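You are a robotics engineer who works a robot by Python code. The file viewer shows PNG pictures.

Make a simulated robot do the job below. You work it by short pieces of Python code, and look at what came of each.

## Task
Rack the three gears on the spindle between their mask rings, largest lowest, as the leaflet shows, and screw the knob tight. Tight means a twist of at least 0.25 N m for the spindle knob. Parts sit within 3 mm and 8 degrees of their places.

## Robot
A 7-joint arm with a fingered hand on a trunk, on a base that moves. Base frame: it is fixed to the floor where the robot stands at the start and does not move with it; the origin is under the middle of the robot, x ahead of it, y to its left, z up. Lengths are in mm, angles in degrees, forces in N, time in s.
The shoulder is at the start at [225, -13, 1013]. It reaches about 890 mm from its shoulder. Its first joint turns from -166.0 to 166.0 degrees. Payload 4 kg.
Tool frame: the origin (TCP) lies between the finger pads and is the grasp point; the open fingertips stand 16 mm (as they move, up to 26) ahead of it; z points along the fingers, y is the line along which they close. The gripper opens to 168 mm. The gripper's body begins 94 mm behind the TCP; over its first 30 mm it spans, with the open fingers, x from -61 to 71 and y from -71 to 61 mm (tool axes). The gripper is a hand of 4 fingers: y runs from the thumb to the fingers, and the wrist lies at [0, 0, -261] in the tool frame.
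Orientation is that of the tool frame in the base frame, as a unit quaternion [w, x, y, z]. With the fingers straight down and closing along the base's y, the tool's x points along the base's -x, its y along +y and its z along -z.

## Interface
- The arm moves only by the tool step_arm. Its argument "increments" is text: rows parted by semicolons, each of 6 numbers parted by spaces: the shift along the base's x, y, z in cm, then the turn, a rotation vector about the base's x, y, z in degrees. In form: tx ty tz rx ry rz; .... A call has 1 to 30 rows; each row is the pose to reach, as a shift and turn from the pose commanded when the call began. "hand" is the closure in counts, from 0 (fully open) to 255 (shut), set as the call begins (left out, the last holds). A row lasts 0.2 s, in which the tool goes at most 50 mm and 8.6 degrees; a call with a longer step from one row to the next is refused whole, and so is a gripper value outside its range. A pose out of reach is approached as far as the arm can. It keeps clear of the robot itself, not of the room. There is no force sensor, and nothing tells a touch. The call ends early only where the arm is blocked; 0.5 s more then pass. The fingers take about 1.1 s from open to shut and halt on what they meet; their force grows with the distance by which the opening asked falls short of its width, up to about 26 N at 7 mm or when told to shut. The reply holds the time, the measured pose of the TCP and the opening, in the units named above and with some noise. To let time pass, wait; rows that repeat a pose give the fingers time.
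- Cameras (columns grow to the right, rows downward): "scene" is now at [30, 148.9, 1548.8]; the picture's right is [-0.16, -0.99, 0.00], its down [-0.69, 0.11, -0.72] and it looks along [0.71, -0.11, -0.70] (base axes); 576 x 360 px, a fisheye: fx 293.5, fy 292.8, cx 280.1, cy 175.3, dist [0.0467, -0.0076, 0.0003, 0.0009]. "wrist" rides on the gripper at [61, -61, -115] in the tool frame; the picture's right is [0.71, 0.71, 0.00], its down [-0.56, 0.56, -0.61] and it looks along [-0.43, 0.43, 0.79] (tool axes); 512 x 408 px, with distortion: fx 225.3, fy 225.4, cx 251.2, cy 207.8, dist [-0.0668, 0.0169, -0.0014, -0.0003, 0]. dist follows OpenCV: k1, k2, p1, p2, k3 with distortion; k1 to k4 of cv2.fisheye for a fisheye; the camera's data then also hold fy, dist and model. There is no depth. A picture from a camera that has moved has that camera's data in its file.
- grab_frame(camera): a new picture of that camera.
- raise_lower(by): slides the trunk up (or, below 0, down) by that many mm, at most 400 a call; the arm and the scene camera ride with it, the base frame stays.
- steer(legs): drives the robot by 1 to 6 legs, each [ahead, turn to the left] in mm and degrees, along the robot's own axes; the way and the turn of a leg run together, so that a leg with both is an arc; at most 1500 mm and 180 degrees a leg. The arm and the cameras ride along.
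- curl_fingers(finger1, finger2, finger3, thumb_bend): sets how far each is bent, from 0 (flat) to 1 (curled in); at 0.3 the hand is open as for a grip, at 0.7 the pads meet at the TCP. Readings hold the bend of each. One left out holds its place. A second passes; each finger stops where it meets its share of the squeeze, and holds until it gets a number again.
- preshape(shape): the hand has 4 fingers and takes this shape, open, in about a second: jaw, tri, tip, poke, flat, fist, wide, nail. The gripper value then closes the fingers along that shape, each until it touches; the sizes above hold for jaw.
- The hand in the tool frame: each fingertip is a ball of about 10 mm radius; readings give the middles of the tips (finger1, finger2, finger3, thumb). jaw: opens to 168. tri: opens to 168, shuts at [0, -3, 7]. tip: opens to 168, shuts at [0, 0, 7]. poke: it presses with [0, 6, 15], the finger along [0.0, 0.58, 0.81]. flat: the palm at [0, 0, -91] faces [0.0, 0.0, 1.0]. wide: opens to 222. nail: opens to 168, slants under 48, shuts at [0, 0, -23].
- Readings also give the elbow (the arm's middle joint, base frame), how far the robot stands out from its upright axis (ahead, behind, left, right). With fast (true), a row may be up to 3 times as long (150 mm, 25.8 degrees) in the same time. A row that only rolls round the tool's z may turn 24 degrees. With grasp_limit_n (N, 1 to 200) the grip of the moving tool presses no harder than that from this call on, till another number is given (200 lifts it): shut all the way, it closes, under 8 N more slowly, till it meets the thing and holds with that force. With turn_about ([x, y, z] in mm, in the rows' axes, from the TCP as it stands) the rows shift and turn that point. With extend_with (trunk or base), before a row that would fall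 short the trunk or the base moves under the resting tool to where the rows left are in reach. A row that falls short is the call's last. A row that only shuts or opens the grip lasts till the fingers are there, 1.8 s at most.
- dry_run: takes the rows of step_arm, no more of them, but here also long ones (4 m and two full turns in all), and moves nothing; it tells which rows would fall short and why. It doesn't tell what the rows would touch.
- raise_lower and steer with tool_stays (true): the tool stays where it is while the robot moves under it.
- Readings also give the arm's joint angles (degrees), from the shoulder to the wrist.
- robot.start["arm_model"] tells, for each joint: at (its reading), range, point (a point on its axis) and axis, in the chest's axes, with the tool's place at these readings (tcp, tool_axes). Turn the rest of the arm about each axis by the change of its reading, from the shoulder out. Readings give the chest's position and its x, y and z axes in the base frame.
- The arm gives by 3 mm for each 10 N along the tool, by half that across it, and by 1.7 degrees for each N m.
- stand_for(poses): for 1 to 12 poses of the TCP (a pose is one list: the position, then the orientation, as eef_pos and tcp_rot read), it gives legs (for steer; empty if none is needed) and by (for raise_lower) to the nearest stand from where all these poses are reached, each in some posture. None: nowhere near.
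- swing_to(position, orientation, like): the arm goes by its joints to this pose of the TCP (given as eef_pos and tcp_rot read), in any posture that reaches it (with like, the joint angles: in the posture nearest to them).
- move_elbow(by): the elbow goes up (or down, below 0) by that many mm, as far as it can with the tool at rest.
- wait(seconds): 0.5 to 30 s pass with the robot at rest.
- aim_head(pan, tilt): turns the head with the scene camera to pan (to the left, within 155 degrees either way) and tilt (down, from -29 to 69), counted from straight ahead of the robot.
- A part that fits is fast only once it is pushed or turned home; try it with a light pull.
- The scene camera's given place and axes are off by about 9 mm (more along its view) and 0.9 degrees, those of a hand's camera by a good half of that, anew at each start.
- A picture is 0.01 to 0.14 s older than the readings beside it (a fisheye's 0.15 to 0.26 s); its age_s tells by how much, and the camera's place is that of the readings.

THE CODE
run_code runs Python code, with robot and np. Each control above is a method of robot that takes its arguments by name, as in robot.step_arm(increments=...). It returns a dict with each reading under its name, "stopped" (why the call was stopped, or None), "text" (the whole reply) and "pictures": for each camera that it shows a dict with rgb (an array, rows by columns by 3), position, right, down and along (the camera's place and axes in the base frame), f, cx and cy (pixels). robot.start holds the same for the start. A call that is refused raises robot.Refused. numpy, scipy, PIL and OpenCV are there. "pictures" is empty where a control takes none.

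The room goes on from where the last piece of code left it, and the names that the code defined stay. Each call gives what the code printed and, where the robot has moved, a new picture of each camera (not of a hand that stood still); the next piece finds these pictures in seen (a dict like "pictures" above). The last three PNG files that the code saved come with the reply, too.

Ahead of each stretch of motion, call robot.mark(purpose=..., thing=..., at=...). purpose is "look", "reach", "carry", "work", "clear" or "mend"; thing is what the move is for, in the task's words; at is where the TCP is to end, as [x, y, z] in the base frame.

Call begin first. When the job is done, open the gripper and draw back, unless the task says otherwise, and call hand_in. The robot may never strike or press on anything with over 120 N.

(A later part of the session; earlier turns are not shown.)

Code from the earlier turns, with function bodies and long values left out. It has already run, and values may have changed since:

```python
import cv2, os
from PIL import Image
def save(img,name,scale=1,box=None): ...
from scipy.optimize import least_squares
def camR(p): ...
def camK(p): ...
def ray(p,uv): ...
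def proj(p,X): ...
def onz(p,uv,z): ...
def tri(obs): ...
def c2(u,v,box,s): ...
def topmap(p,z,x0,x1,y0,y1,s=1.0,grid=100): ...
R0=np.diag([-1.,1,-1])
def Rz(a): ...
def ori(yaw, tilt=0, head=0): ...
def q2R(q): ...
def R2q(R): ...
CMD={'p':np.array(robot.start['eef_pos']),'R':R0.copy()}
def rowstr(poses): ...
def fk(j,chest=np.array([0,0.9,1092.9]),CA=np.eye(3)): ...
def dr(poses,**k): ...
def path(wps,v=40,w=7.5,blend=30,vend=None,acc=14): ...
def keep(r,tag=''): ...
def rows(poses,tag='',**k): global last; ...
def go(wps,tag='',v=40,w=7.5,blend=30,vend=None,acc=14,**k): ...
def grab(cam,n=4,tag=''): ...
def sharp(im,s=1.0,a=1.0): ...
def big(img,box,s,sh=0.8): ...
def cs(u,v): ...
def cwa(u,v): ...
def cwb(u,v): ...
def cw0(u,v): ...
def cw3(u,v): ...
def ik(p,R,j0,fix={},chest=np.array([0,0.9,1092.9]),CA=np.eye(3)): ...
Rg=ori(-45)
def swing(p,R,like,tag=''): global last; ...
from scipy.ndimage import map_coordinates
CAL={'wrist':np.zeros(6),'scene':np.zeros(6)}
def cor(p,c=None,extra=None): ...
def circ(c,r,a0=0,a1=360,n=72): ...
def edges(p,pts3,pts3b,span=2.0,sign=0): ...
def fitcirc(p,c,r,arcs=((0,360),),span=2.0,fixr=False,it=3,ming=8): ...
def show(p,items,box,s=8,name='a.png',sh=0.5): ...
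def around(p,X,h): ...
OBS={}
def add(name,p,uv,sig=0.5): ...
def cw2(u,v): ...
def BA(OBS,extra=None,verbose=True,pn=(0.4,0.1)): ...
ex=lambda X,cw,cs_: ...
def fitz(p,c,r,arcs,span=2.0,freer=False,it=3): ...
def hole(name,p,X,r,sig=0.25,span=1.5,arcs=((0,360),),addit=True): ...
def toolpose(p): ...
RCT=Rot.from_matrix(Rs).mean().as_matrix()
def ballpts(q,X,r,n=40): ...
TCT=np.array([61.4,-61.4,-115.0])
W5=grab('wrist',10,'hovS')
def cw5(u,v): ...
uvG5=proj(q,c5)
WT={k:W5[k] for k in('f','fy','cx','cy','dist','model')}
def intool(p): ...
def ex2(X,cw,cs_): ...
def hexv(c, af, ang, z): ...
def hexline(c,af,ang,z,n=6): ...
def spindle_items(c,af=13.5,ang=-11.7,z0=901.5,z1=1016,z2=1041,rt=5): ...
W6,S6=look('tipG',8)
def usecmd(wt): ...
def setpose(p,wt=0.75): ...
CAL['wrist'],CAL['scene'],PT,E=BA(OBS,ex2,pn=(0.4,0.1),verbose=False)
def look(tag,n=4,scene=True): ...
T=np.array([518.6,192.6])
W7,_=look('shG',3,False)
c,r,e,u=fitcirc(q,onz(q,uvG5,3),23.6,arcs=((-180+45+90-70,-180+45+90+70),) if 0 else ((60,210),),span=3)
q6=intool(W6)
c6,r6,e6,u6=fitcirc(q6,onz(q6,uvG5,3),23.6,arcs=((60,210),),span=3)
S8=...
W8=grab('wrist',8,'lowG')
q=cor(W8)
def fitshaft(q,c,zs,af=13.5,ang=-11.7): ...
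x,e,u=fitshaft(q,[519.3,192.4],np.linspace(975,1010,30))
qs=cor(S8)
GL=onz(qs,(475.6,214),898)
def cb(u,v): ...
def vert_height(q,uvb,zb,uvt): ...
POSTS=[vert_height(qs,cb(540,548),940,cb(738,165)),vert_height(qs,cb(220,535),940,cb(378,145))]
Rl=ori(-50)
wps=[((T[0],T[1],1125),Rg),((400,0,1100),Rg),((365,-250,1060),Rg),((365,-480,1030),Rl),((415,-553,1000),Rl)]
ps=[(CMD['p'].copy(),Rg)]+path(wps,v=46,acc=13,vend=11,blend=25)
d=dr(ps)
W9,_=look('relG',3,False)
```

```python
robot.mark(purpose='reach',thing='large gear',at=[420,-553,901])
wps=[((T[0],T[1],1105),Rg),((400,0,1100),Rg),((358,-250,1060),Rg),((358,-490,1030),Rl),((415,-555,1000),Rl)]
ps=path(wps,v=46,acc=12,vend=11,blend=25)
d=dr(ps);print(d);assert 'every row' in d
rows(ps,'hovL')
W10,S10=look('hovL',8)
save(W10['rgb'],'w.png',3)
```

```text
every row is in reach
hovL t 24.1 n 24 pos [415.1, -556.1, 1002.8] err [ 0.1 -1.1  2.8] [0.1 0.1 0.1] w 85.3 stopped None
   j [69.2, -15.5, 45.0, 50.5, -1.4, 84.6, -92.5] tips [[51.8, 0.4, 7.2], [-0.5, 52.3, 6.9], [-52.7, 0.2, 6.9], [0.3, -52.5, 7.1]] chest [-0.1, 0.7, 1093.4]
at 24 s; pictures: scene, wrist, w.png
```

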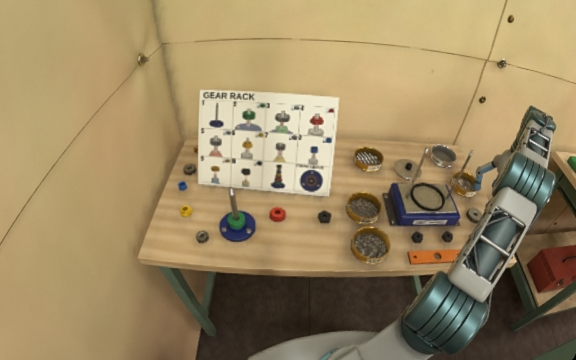

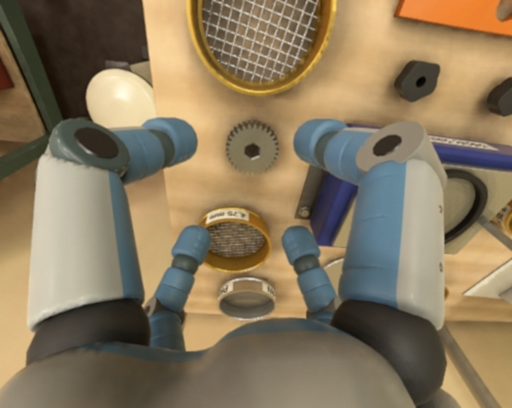

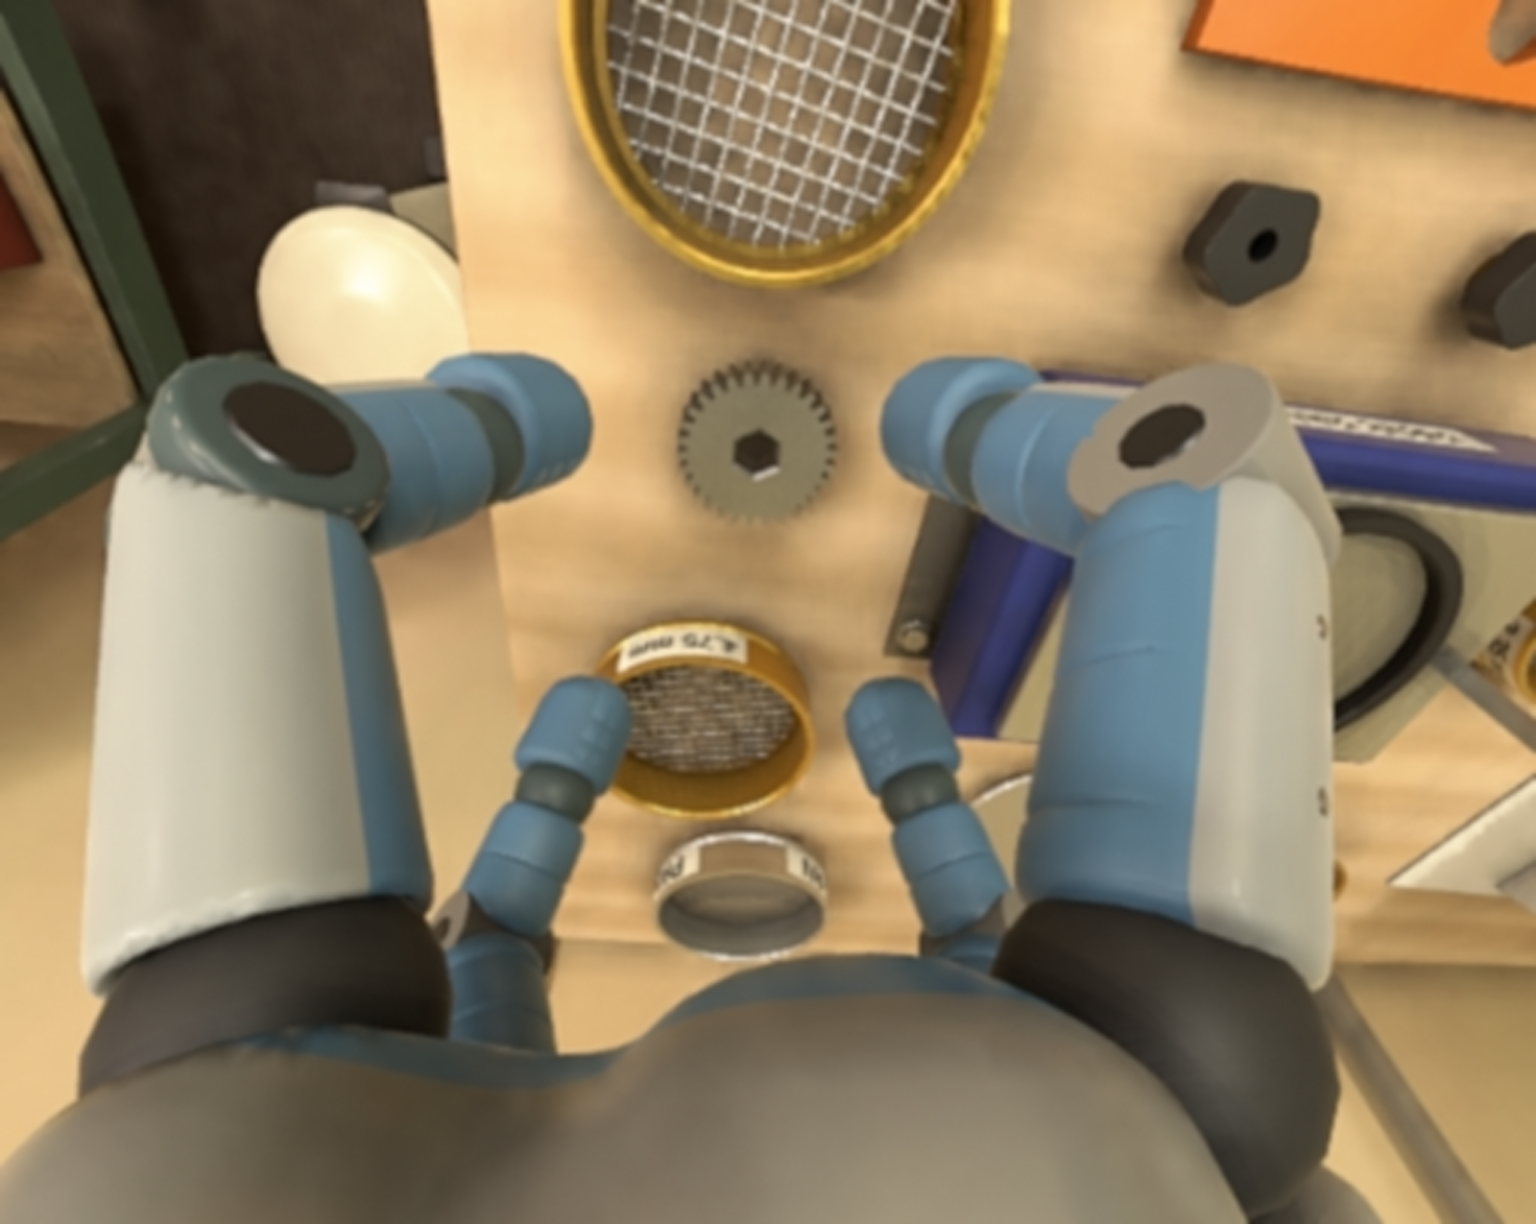

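```python
def fithex(q,c,af,ang,span=1.5,sides=range(6),it=4,fixaf=False):
    x=np.array([c[0],c[1],af,ang],float);z=c[2]
    for k in range(it):
        V=hexv(x[:2],x[2],x[3],z);obs=[]
        for i in sides:
            t=np.linspace(.2,.8,9)[:,None];A=V[i]+t*(V[(i+1)%6]-V[i]);B=A+.01*(V[(i+1)%6]-V[i])
            uv,g,ok=edges(q,A,B,span if k==0 else 1.2);obs.append((i,uv[ok]))
        def f(y):
            r=[]
            for i,uv in obs:
                if len(uv)<1: continue
                X=np.atleast_2d(onz(q,uv,z));a=np.radians(y[3]+60*(i+1));r.append((X[:,0]-y[0])*np.cos(a)+(X[:,1]-y[1])*np.sin(a)-(af if fixaf else y[2])/2)
            return np.concatenate(r)
        s=least_squares(f,x,loss='cauchy',f_scale=.15);x=s.x
    return x,np.median(np.abs(s.fun)),np.vstack([o[1] for o in obs])
def rect(q,c,h=20,s=16,sh=0.5):
    p=dict(q);p['rgb']=sharp(q['rgb'],1.0,sh) if sh else q['rgb']
    return np.ascontiguousarray(topmap(p,c[2],c[0]-h,c[0]+h,c[1]-h,c[1]+h,s,0))
def rectdraw(im,c,pts,h=20,s=16,col=(255,0,255)):
    for X in pts: cv2.circle(im,(int(round((c[1]+h-X[1])*s)),int(round((c[0]+h-X[0])*s))),2,col,-1)
    return im
q=cor(W10)
X,res=tri([(q,cw3(757,453)),(cor(S10),cb(765,665))]);print(X,res)
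c=onz(q,cw3(757,453),899)
best=min((fithex(q,c,14.3,a) for a in (-30,-20,-10,0,10,20)),key=lambda t:t[1]);x,e,u=best;print(x.round(2).tolist(),e)
cc=np.r_[x[:2],899]
a=rect(q,cc,35,12);b=rectdraw(a.copy(),cc,np.vstack([hexline(x[:2],x[2],x[3],899),circ(cc,28)]),35,12)
Image.fromarray(np.hstack([a,b])).save('a.png')
Image.fromarray(topmap(q,920,300,560,-680,-400,4,50)).save('b.png')
print(W10['rep'][0],W10['cmd'][0])
```

```text
[ 423.8 -552.3  901.1] [array([0., 0.]), array([0., 0.])]
[424.12, -552.88, 14.62, 19.39] 0.06588234136696514
[ 414.7 -557.7 1001.3] [ 415. -555. 1000.]
at 24 s; pictures: a.png, b.png
```

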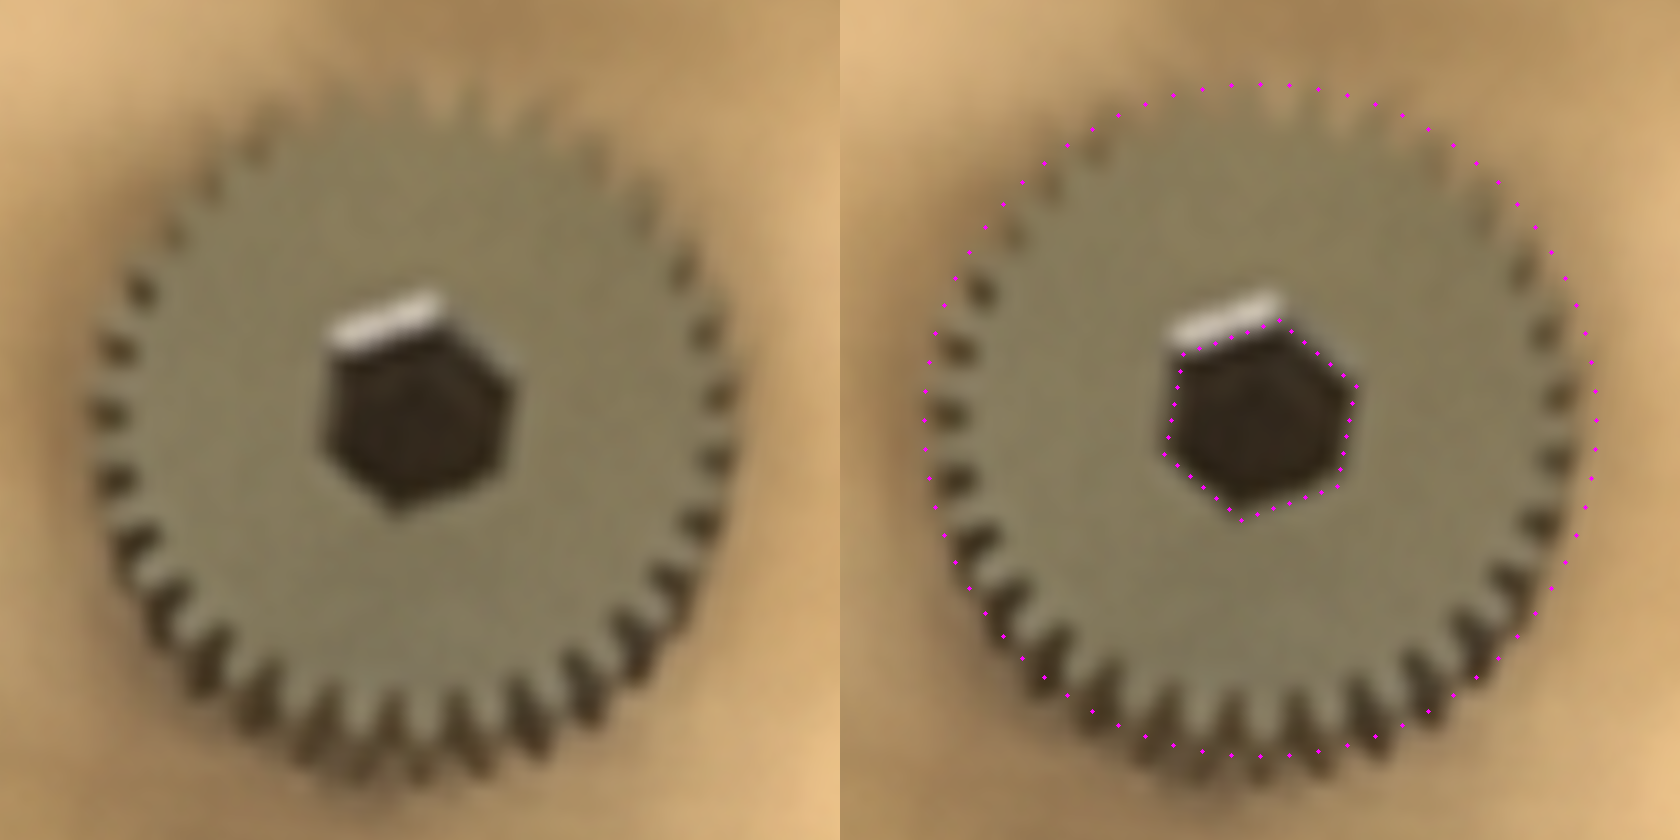

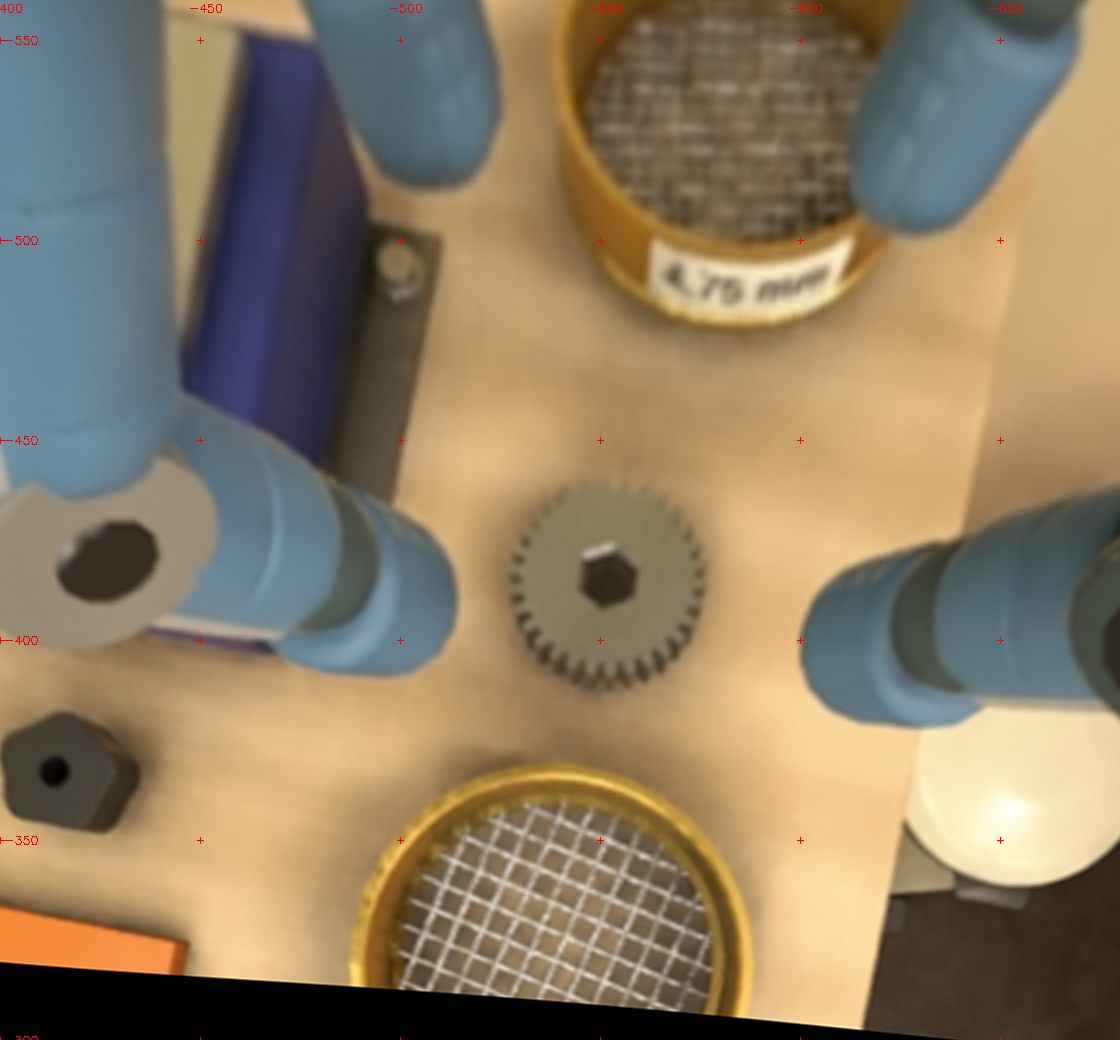

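```python
Rl=ori(-52)
gL=np.array([423.8,-551.6,899.8])
ps=path([((gL[0],gL[1],975),Rl),(gL,Rl)],v=20,acc=8,vend=4,blend=8)
d=dr(ps);print(d);assert 'every row' in d
rows(ps,'atL',hand=143)
W11,S11=look('atL',6)
q=cor(W11)
X,res=tri([(cor(W10),proj(cor(W10),cc)),(q,proj(q,cc))])
x,e,u=fithex(q,cc,14.6,19.4,span=4);print(x.round(2).tolist(),e)
X,res=tri([(cor(W10),proj(cor(W10),cc)),(q,proj(q,np.r_[x[:2],899]))]);print(X,res)
print(W11['rep'][0],toolpose(W11)[0])
show(q,[u],(130,100,360,290),6,'a.png');
```

```text
every row is in reach
atL t 26.0 n 8 pos [422.9, -551.9, 899.8] err [-0.9 -0.3  0. ] [ 0.1 -0.1 -0.1] w 74.1 stopped None
   j [72.4, -20.8, 50.0, 61.9, -0.4, 68.1, -89.3] tips [[46.7, 0.1, 7.1], [0.1, 47.3, 6.7], [-47.5, -0.2, 6.5], [0.4, -46.0, 6.3]] chest [0.2, 0.6, 1093.0]
[424.53, -551.99, 14.37, 22.53] 0.06900778782765382
[ 424.1 -552.4  899.3] [array([0.5, 0.1]), array([-0.7, -0.1])]
[ 423.3 -551.8  899.4] [ 423.6 -551.7  899.6]
at 26 s; pictures: scene, wrist, a.png
```

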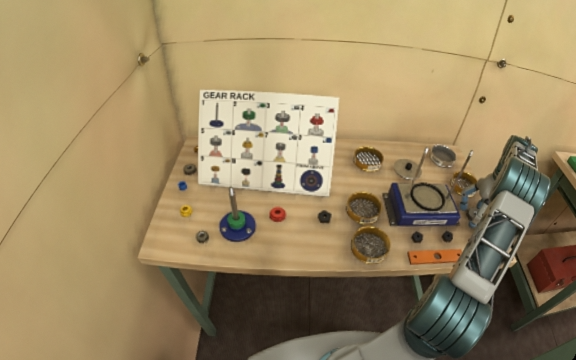

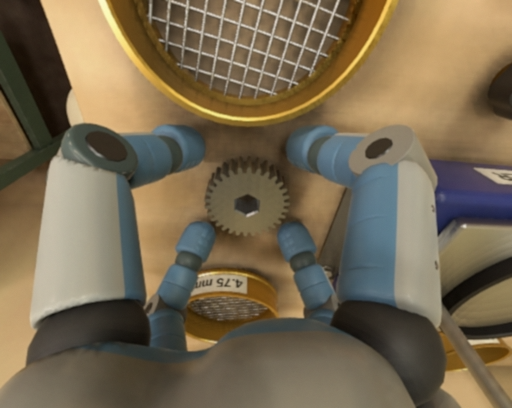

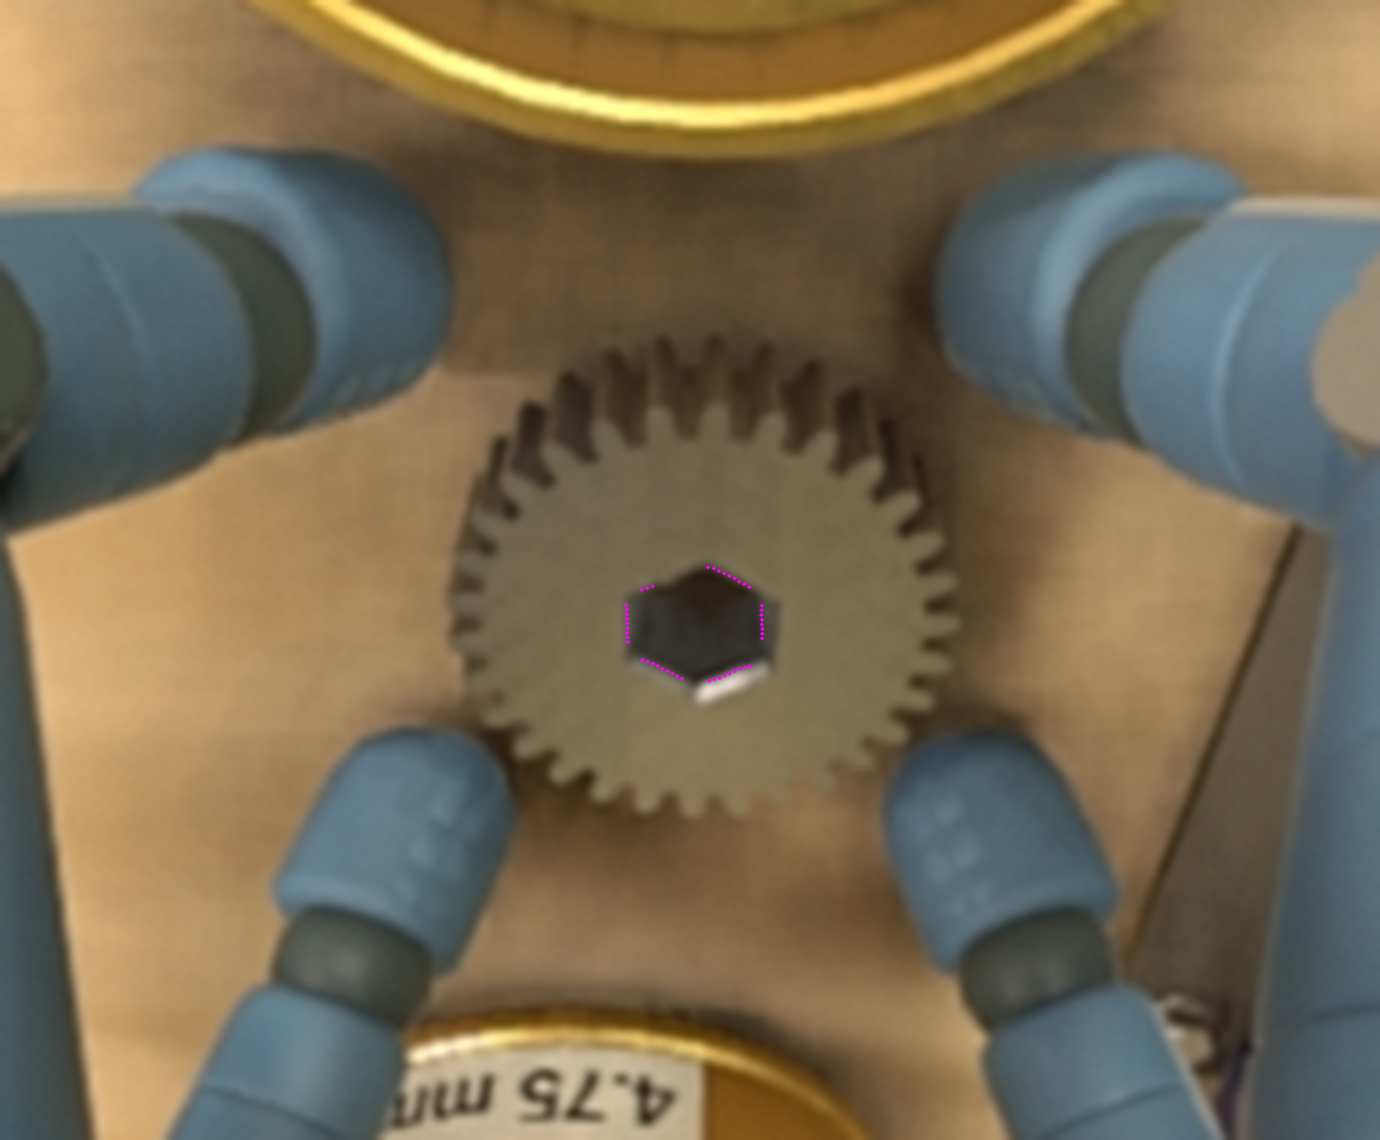

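```python
rows([(gL,Rl)],'gripL',hand=255,grasp_limit_n=16)
W12,_=look('gripL',8,False)
q=cor(W12)
x,e,u=fithex(q,np.r_[424,-552,899.2],14.5,21,span=2);print(x.round(2).tolist(),e)
cc=np.r_[x[:2],899.2]
a=rect(q,cc,32,13);b=rectdraw(a.copy(),cc,np.vstack([hexline(x[:2],x[2],x[3],899),hexline(x[:2],x[2]+2.5,x[3],899),circ(cc,27.2)]),32,13)
Image.fromarray(np.hstack([a,b])).save('a.png')
# compare the three black knobs
qq=cor(W10);k2,r2,e2,_=fitcirc(qq,onz(qq,cw3(1263,243),902),4.3);print('shaker knob',k2,r2)
Image.fromarray(np.hstack([rect(qq,k2,28,12),rect(cor(W6),PT['knob'],28,12)])).save('b.png')
```

```text
gripL t 27.7 n 1 pos [423.1, -552.2, 899.6] err [-0.7 -0.6 -0.2] [ 0.1 -0.1 -0.1] w 49.5 stopped None
   j [72.4, -20.7, 50.1, 61.8, -0.5, 68.1, -89.2] tips [[33.5, -0.5, 6.7], [-0.4, 36.4, 6.9], [-36.3, 0.6, 6.3], [0.3, -31.3, 5.8]] chest [0.0, 0.6, 1093.0]
[425.03, -551.63, 14.6, 20.89] 0.0738535555981148
shaker knob [ 370.6 -401.3  902. ] 3.94452409266182
at 28 s; pictures: scene, wrist, a.png, b.png
```

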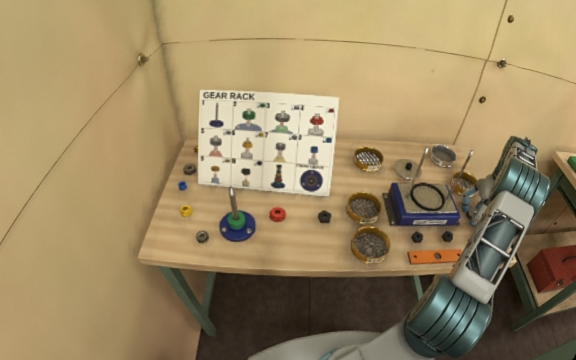

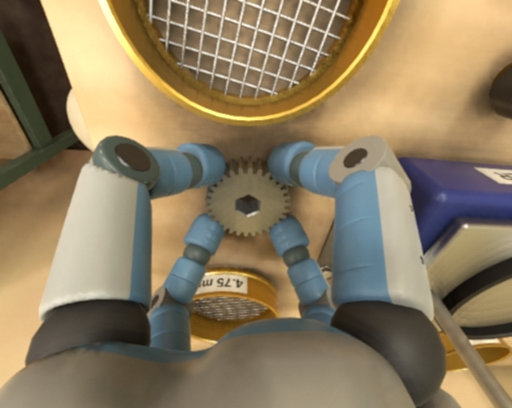

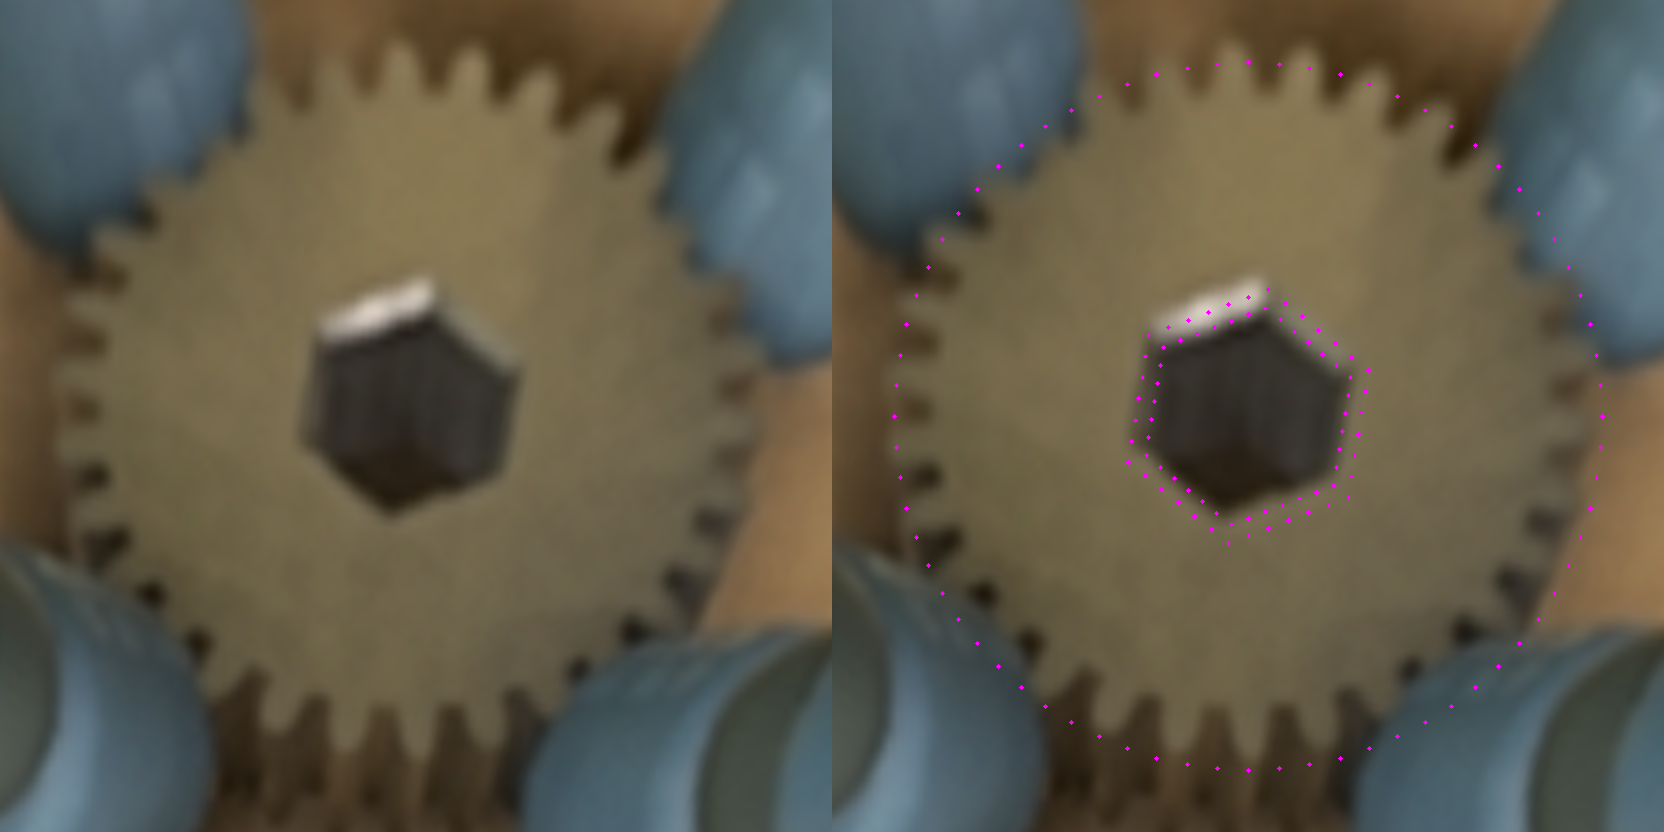

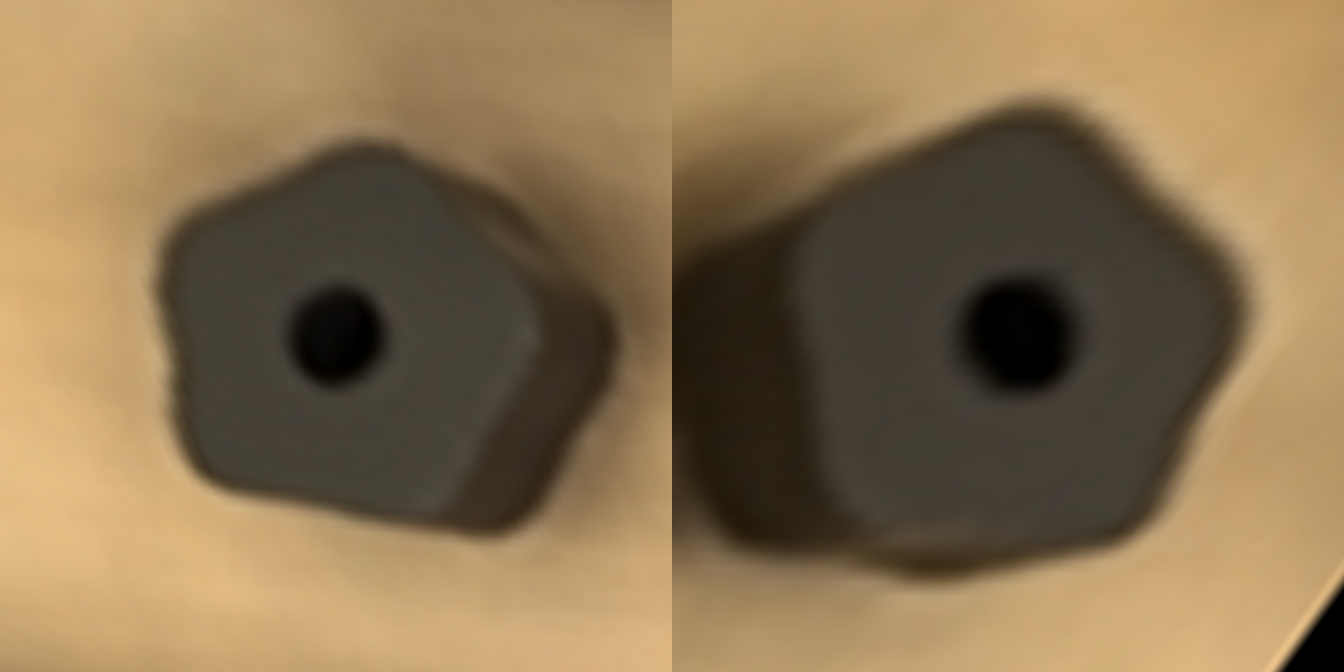

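```python
SPC=np.array([519.4,192.55]);HEX=-12.0
def heldhex(p,ztop,c0,a0,af=14.5,span=2):
    """bore in a z-up frame fixed to the tool (as if yaw=0, TCP at origin); ztop = height of the top face over the TCP"""
    q=flat(p);x,e,u=fithex(q,np.r_[c0,ztop-1.3],af,a0,span=span);return x,e,u,q
def flat(p):
    w={k:WT[k] for k in('f','fy','cx','cy','dist','model')};w['position']=R0@TCT;w['right'],w['down'],w['along']=RCT@R0.T
    q=cor(w);q['rgb']=p['rgb'];return q
ztL=899.3-toolpose(W12)[0][2]
x,e,u,q=heldhex(W12,ztL,(1.4,2.4),20.9+52);print(x.round(2).tolist(),e,ztL)
def yawfor(a,near): 
    y=HEX-a; return y+60*round((near-y)/60)
yw=yawfor(x[3],-35);Rp=ori(yw);T=SPC-(Rz(yw)@np.r_[x[:2],0])[:2];print(yw,T)
robot.mark(purpose='carry',thing='large gear',at=[float(T[0]),float(T[1]),957])
ps=path([((gL[0],gL[1],1000),Rl),((358,-490,1040),Rl),((358,-250,1065),ori(-45)),((400,0,1090),ori(-32)),((T[0],T[1],1090),Rp),((T[0],T[1],1072),Rp)],v=44,acc=10,vend=7,blend=22)
print(len(ps),[np.round(p).tolist() for p,R in ps[-7:]])
d=dr(ps);print(d);assert 'every row' in d and len(ps)<=30
rows(ps,'hovSL')
W13,S13=look('hovSL',8)
x2,e,u,q=heldhex(W13,ztL,x[:2],x[3]);print(x2.round(2).tolist(),e)
Image.fromarray(np.hstack([show(q,[u],(190,70,305,250),7,None),show(cor(W13),spindle_items(SPC,13.8,HEX,z0=917,z1=1019.5,z2=1043.5)+[circ(np.r_[SPC,917.5],23.7)],(190,70,305,250),7,None)])).save('a.png')
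```

```text
[1.0, 2.37, 14.2, 71.65] 0.13267104972030097 -0.21754298932512484
-23.65492053175916 [517.5 190.8]
26 [[451.0, 83.0, 1090.0], [473.0, 118.0, 1090.0], [491.0, 147.0, 1090.0], [505.0, 171.0, 1090.0], [514.0, 185.0, 1086.0], [518.0, 191.0, 1079.0], [518.0, 191.0, 1072.0]]
every row is in reach
hovSL t 33.4 n 26 pos [517.7, 190.2, 1072.3] err [ 0.2 -0.6  0.3] [-0.2  0.1 -0.1] w 49.5 stopped None
   j [18.2, -57.5, 13.9, 84.6, 1.2, 81.8, -28.2] tips [[32.3, -0.1, 6.3], [-0.4, 36.4, 6.9], [-33.6, -0.2, 6.7], [0.3, -31.3, 5.8]] chest [0.2, 1.1, 1093.1]
[1.47, 2.85, 14.03, 70.97] 0.03884887426333217
at 33 s; pictures: scene, wrist, a.png
```

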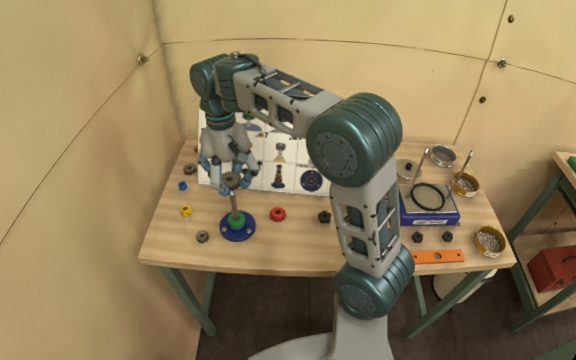

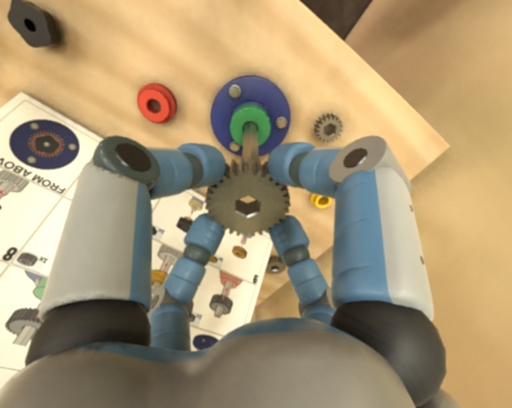

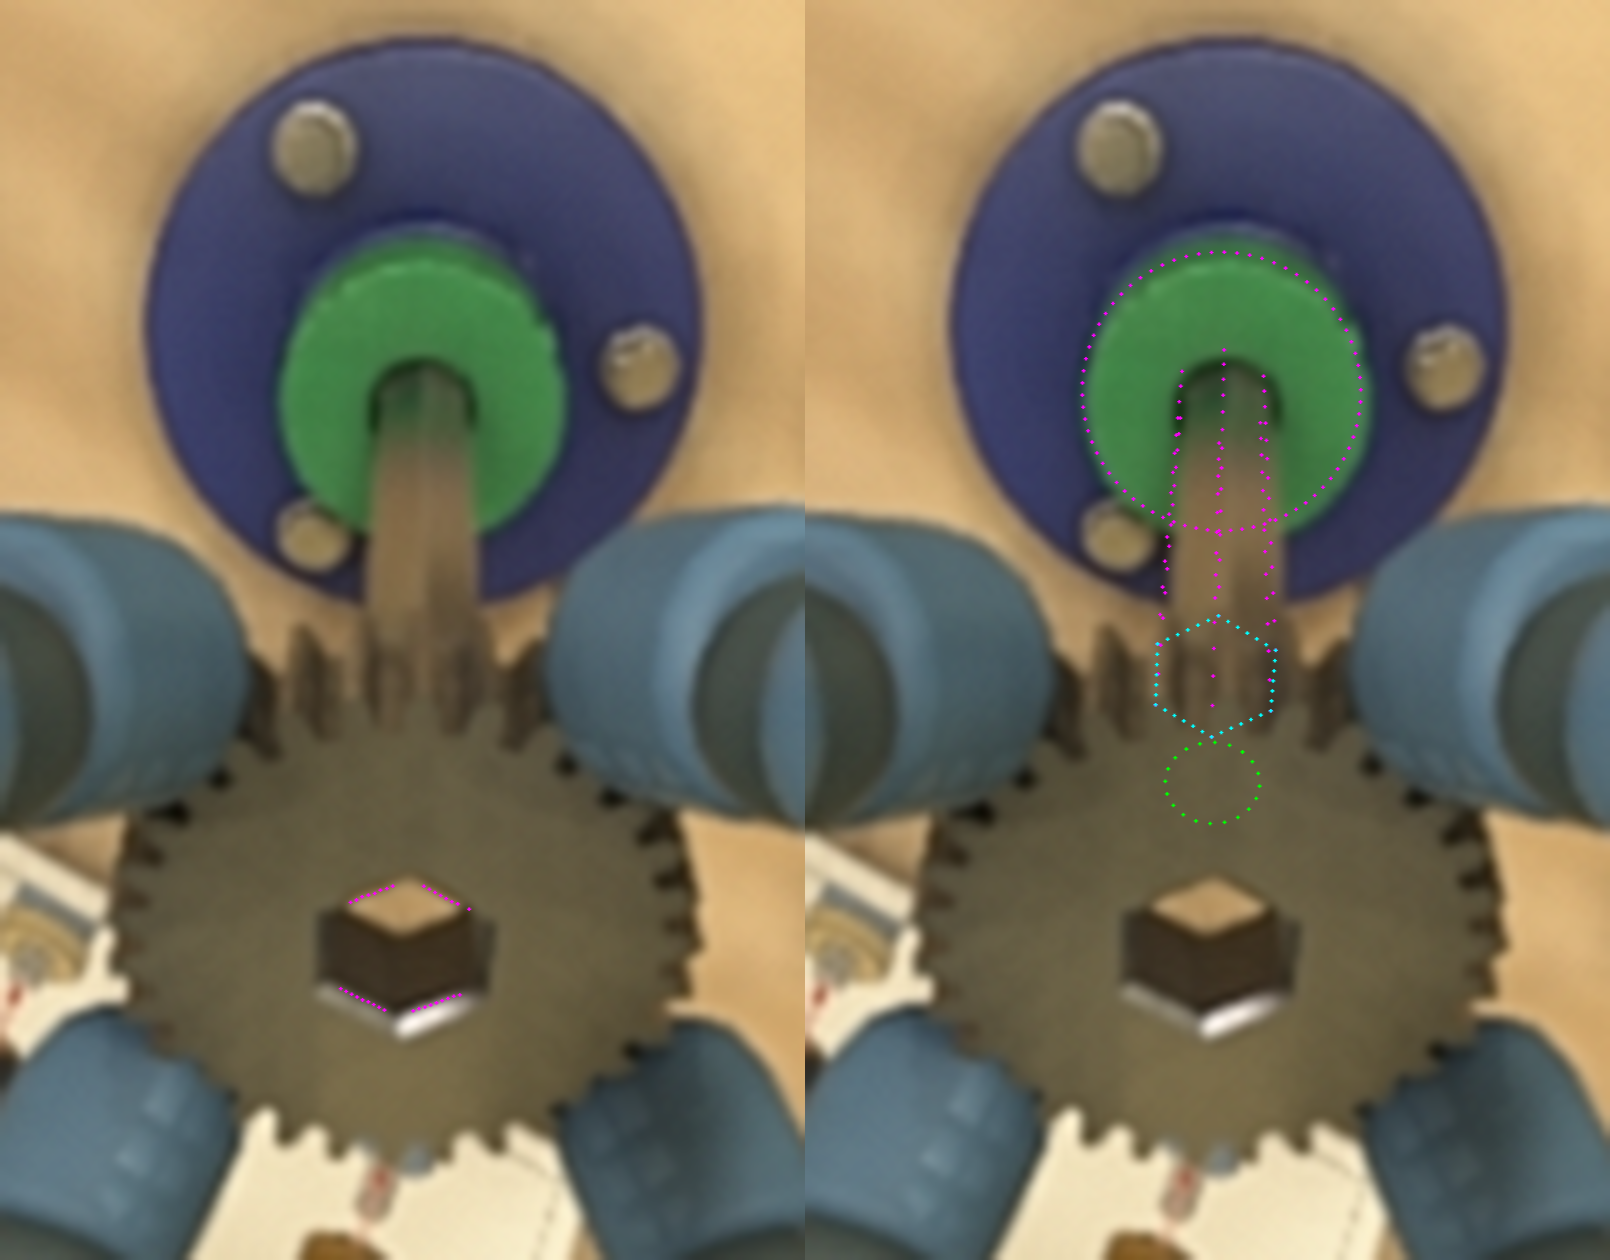

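```python
def plate(p,c0,arcs=None,r=52.4,z=889.0,fixr=True):
    q=cor(p);hd=np.degrees(np.arctan2(q['position'][1]-c0[1],q['position'][0]-c0[0]))
    arcs=arcs or ((hd-135,hd-75),(hd+75,hd+135))
    return fitcirc(q,np.r_[c0,z],r,arcs=arcs,span=2.5,fixr=fixr)
def screws(p,c0):
    q=cor(p);o=[]
    for n in('scrA','scrB','scrC'):
        X=PT[n]+np.r_[np.array(c0)-PT['boss'][:2],0];c,r,e,u=fitcirc(q,X,7.1,span=2);o.append(np.r_[c[:2]-PT[n][:2]+PT['boss'][:2],r,e])
    return np.array(o)
for nm,p in (('W5',W5),('W6',W6),('W7',W7),('W13',W13)):
    c,r,e,u=plate(p,SPC,fixr=False);print(nm,c.round(2).tolist(),round(r,2),round(e,2),'tcp',toolpose(p)[0].round(2).tolist(),'cmd',p['cmd'][0].round(2).tolist());print(screws(p,SPC).round(2).tolist())
q=cor(W13)
c,r,e,u=fitcirc(q,np.r_[SPC,917.5],23.7,arcs=((50,120),(280,350)));print('green',c,r)
def shaftlat(p,c0,zs,af=13.8):
    """sideways offset of the shaft from its two silhouette edges"""
    q=cor(p);c=np.array(c0,float);v=c-q['position'][:2];v/=np.linalg.norm(v);n=np.array([-v[1],v[0]])
    for it in range(2):
        V=hexv(c,af,HEX,0)[:,:2];a=np.arctan2((V-q['position'][:2])@n,(V-q['position'][:2])@v);o=[]
        for k in (a.argmin(),a.argmax()):
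            A=np.array([np.r_[V[k],z] for z in zs]);uv,g,ok=edges(q,A,A+[0,0,.5],2.5 if it==0 else 1.2)
            d=ray(q,uv[ok])[:,:2];D=(V[k]-q['position'][:2]);o.append(np.median((d@n)/(d@v)*(D@v)-D@n))
        c=c+n*np.mean(o)
    return c,o[1]-o[0]
print(shaftlat(W13,SPC,np.linspace(975,1000,15)))
tp,tR=toolpose(W13);print('gear',tp+tR@(R0@np.r_[x2[:2],0]))
```

```text
W5 [519.24, 192.83, 889.0] 51.52 0.14 tcp [517.11, 191.97, 1105.1] cmd [517.0, 191.8, 1105.0]
[[518.65, 192.99, 7.0, 0.01], [518.39, 192.96, 7.19, 0.18], [518.61, 194.73, 9.15, 0.15]]
W6 [519.25, 191.22, 889.0] 51.6 0.01 tcp [518.23, 192.07, 1044.44] cmd [518.4, 192.7, 1044.0]
[[519.4, 191.37, 7.12, 0.13], [519.03, 191.29, 7.16, 0.16], [517.18, 197.03, 12.5, 0.2]]
W7 [519.39, 192.95, 889.0] 51.63 0.1 tcp [518.27, 193.13, 1026.77] cmd [518.6, 192.6, 1026.0]
[[518.97, 193.07, 7.09, 0.06], [518.52, 193.08, 7.22, 0.14], [517.89, 196.33, 8.42, 0.28]]
W13 [519.88, 193.84, 889.0] 51.72 0.13 tcp [518.04, 190.94, 1072.58] cmd [517.53, 190.78, 1072.0]
[[519.77, 193.88, 7.15, 0.03], [519.41, 193.92, 7.24, 0.16], [519.8, 193.76, 7.19, 0.15]]
green [520.8 194.2 917.5] 24.37510199902258
(array([519. , 193.7]), np.float64(0.7004568815555947))
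gear [ 520.5  193.  1072.6]
at 33 s; pictures: none, as the robot has not moved
```

```python
T=np.array([516.95,191.7]);yw=-23.0;Rp=ori(yw)
go([((T[0],T[1],1064),Rp),((T[0],T[1],1041.5),Rp)],'tipL',v=9,acc=6,vend=4,blend=3)
W14,_=look('tipL',8,False)
def tipcheck(p,X0=None):
    q=cor(p);c,r,e,u=fitcirc(q,np.r_[SPC if X0 is None else X0,ZTIP],4.17,span=3,fixr=False);return c,r,e,u
ZTIP=1043.6
c,r,e,u=tipcheck(W14);print('tip',c.round(2).tolist(),r,e)
tp,tR=toolpose(W14);print('gear',(tp+tR@(R0@np.r_[x2[:2],0])).round(2).tolist(),'tcp',tp)
print(shaftlat(W14,SPC,np.linspace(955,980,15)),plate(W14,SPC,r=51.6)[0])
Image.fromarray(np.hstack([show(cor(W14),[],(200,120,300,250),8,None),show(cor(W14),[u]+spindle_items(c,13.8,HEX,z0=917,z1=1019.5,z2=1043.5),(200,120,300,250),8,None)])).save('a.png')
```

```text
tipL t 34.9 n 5 pos [516.8, 192.5, 1042.0] err [-0.2  0.8  0.5] [0. 0. 0.] w 49.5 stopped None
   j [19.6, -58.9, 14.9, 89.1, -0.1, 76.0, -27.7] tips [[32.3, -0.1, 6.3], [-0.4, 36.4, 6.9], [-33.6, -0.2, 6.7], [0.3, -31.3, 5.8]] chest [0.2, 1.0, 1093.1]
tip [518.42, 193.46, 1043.6] 4.135290476605208 0.08621711375732488
gear [519.5, 193.8, 1041.7] tcp [ 517.   191.7 1041.7]
(array([519.1, 193.4]), np.float64(0.887576564333922)) [518.9 192.9 889. ]
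at 35 s; pictures: scene, wrist, a.png
```

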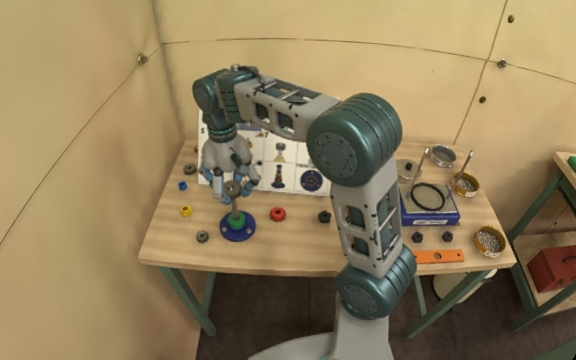

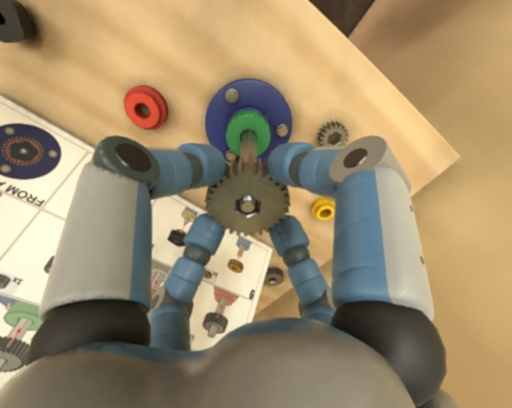

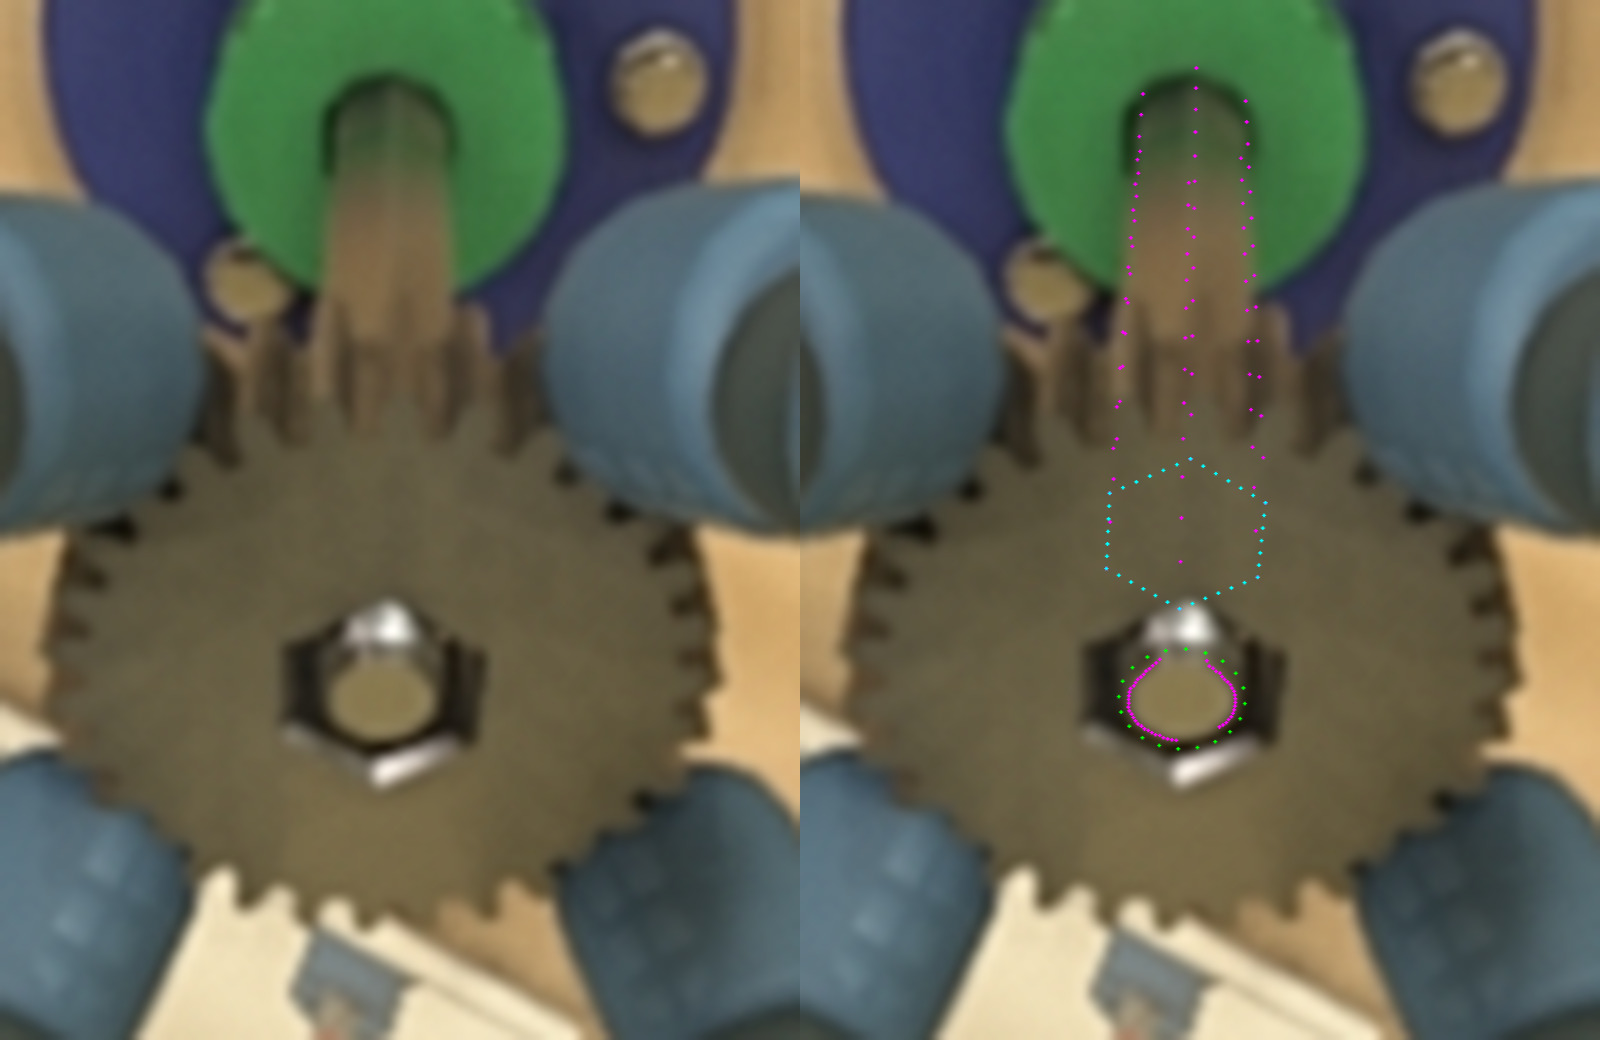

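```python
T=np.array([516.2,191.4])
def shifted(pa,pb,box=(222,178,276,228),mask_c=None):
    """image shift of the held part between two wrist pictures (its rim only)"""
    a=cv2.cvtColor(pa['rgb'],cv2.COLOR_RGB2GRAY).astype(np.float32);b=cv2.cvtColor(pb['rgb'],cv2.COLOR_RGB2GRAY).astype(np.float32)
    return a,b
def rimshift(pa,pb,c,r0,r1,arcs=((0,360),)):
    q=flat(pa);X=np.vstack([circ(c,r,a,b,int((b-a)/2)) for r in np.arange(r0,r1,.5) for a,b in arcs]);uv=proj(q,X)
    A=cv2.GaussianBlur(pa['rgb'].astype(np.float32),(0,0),.8);B=cv2.GaussianBlur(pb['rgb'].astype(np.float32),(0,0),.8)
    sa=np.stack([map_coordinates(A[...,k],[uv[:,1],uv[:,0]],order=1) for k in range(3)]);sa=(sa-sa.mean())/sa.std();best=[]
    for du in np.arange(-4,4.1,.25):
        for dv in np.arange(-8,8.1,.25):
            sb=np.stack([map_coordinates(B[...,k],[uv[:,1]+dv,uv[:,0]+du],order=1) for k in range(3)]);best.append(((sa*(sb-sb.mean())).mean()/sb.std(),du,dv))
    return max(best)
go([((T[0],T[1],1038),Rp),((T[0],T[1],1027),Rp)],'shL',v=4,acc=4,vend=4,blend=1)
W15,_=look('shL',4,False)
sh=rimshift(W14,W15,np.r_[x2[:2],ztL],21,27);print(sh,W15['rep'][0])
Image.fromarray(np.hstack([big(W14['rgb'],(195,130,300,250),7),big(W15['rgb'],(195,130,300,250),7)])).save('a.png')
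if np.hypot(*sh[1:])<1.3 and abs((last['eef_pos'][2]+W15['rep'][0][2])/2-1027)<1.8:
    go([((T[0],T[1],956.5),Rp)],'lowL',v=12,acc=6,vend=4)
    W16,S16=look('lowL',4)
    print(rimshift(W14,W16,np.r_[x2[:2],ztL],21,27,((100,350),)),W16['rep'][0])
    Image.fromarray(big(W16['rgb'],(150,100,345,340),5)).save('b.png')
```

```text
shL t 36.2 n 4 pos [516.7, 191.6, 1025.8] err [ 0.5  0.2 -1.2] [-0.1  0.   0. ] w 49.6 stopped None
   j [20.1, -59.7, 15.6, 91.4, 0.0, 73.1, -27.5] tips [[32.3, -0.1, 6.3], [-0.1, 37.3, 6.0], [-33.6, -0.2, 6.7], [0.3, -31.3, 5.8]] chest [0.0, 0.6, 1093.1]
(np.float32(0.92408353), np.float64(-0.25), np.float64(0.5)) [ 514.7  191.1 1026.5]
lowL t 38.3 n 8 pos [515.7, 191.9, 956.0] err [-0.5  0.5 -0.5] [0. 0. 0.] w 50.8 stopped None
   j [21.6, -61.5, 20.6, 98.8, 0.0, 60.7, -27.2] tips [[32.3, -0.1, 6.3], [-0.1, 37.3, 6.0], [-33.6, -0.2, 6.7], [0.3, -31.3, 5.8]] chest [0.0, 0.7, 1093.1]
(np.float32(0.98073924), np.float64(-0.25), np.float64(-0.25)) [515.2 191.2 957. ]
at 38 s; pictures: scene, wrist, a.png, b.png
```

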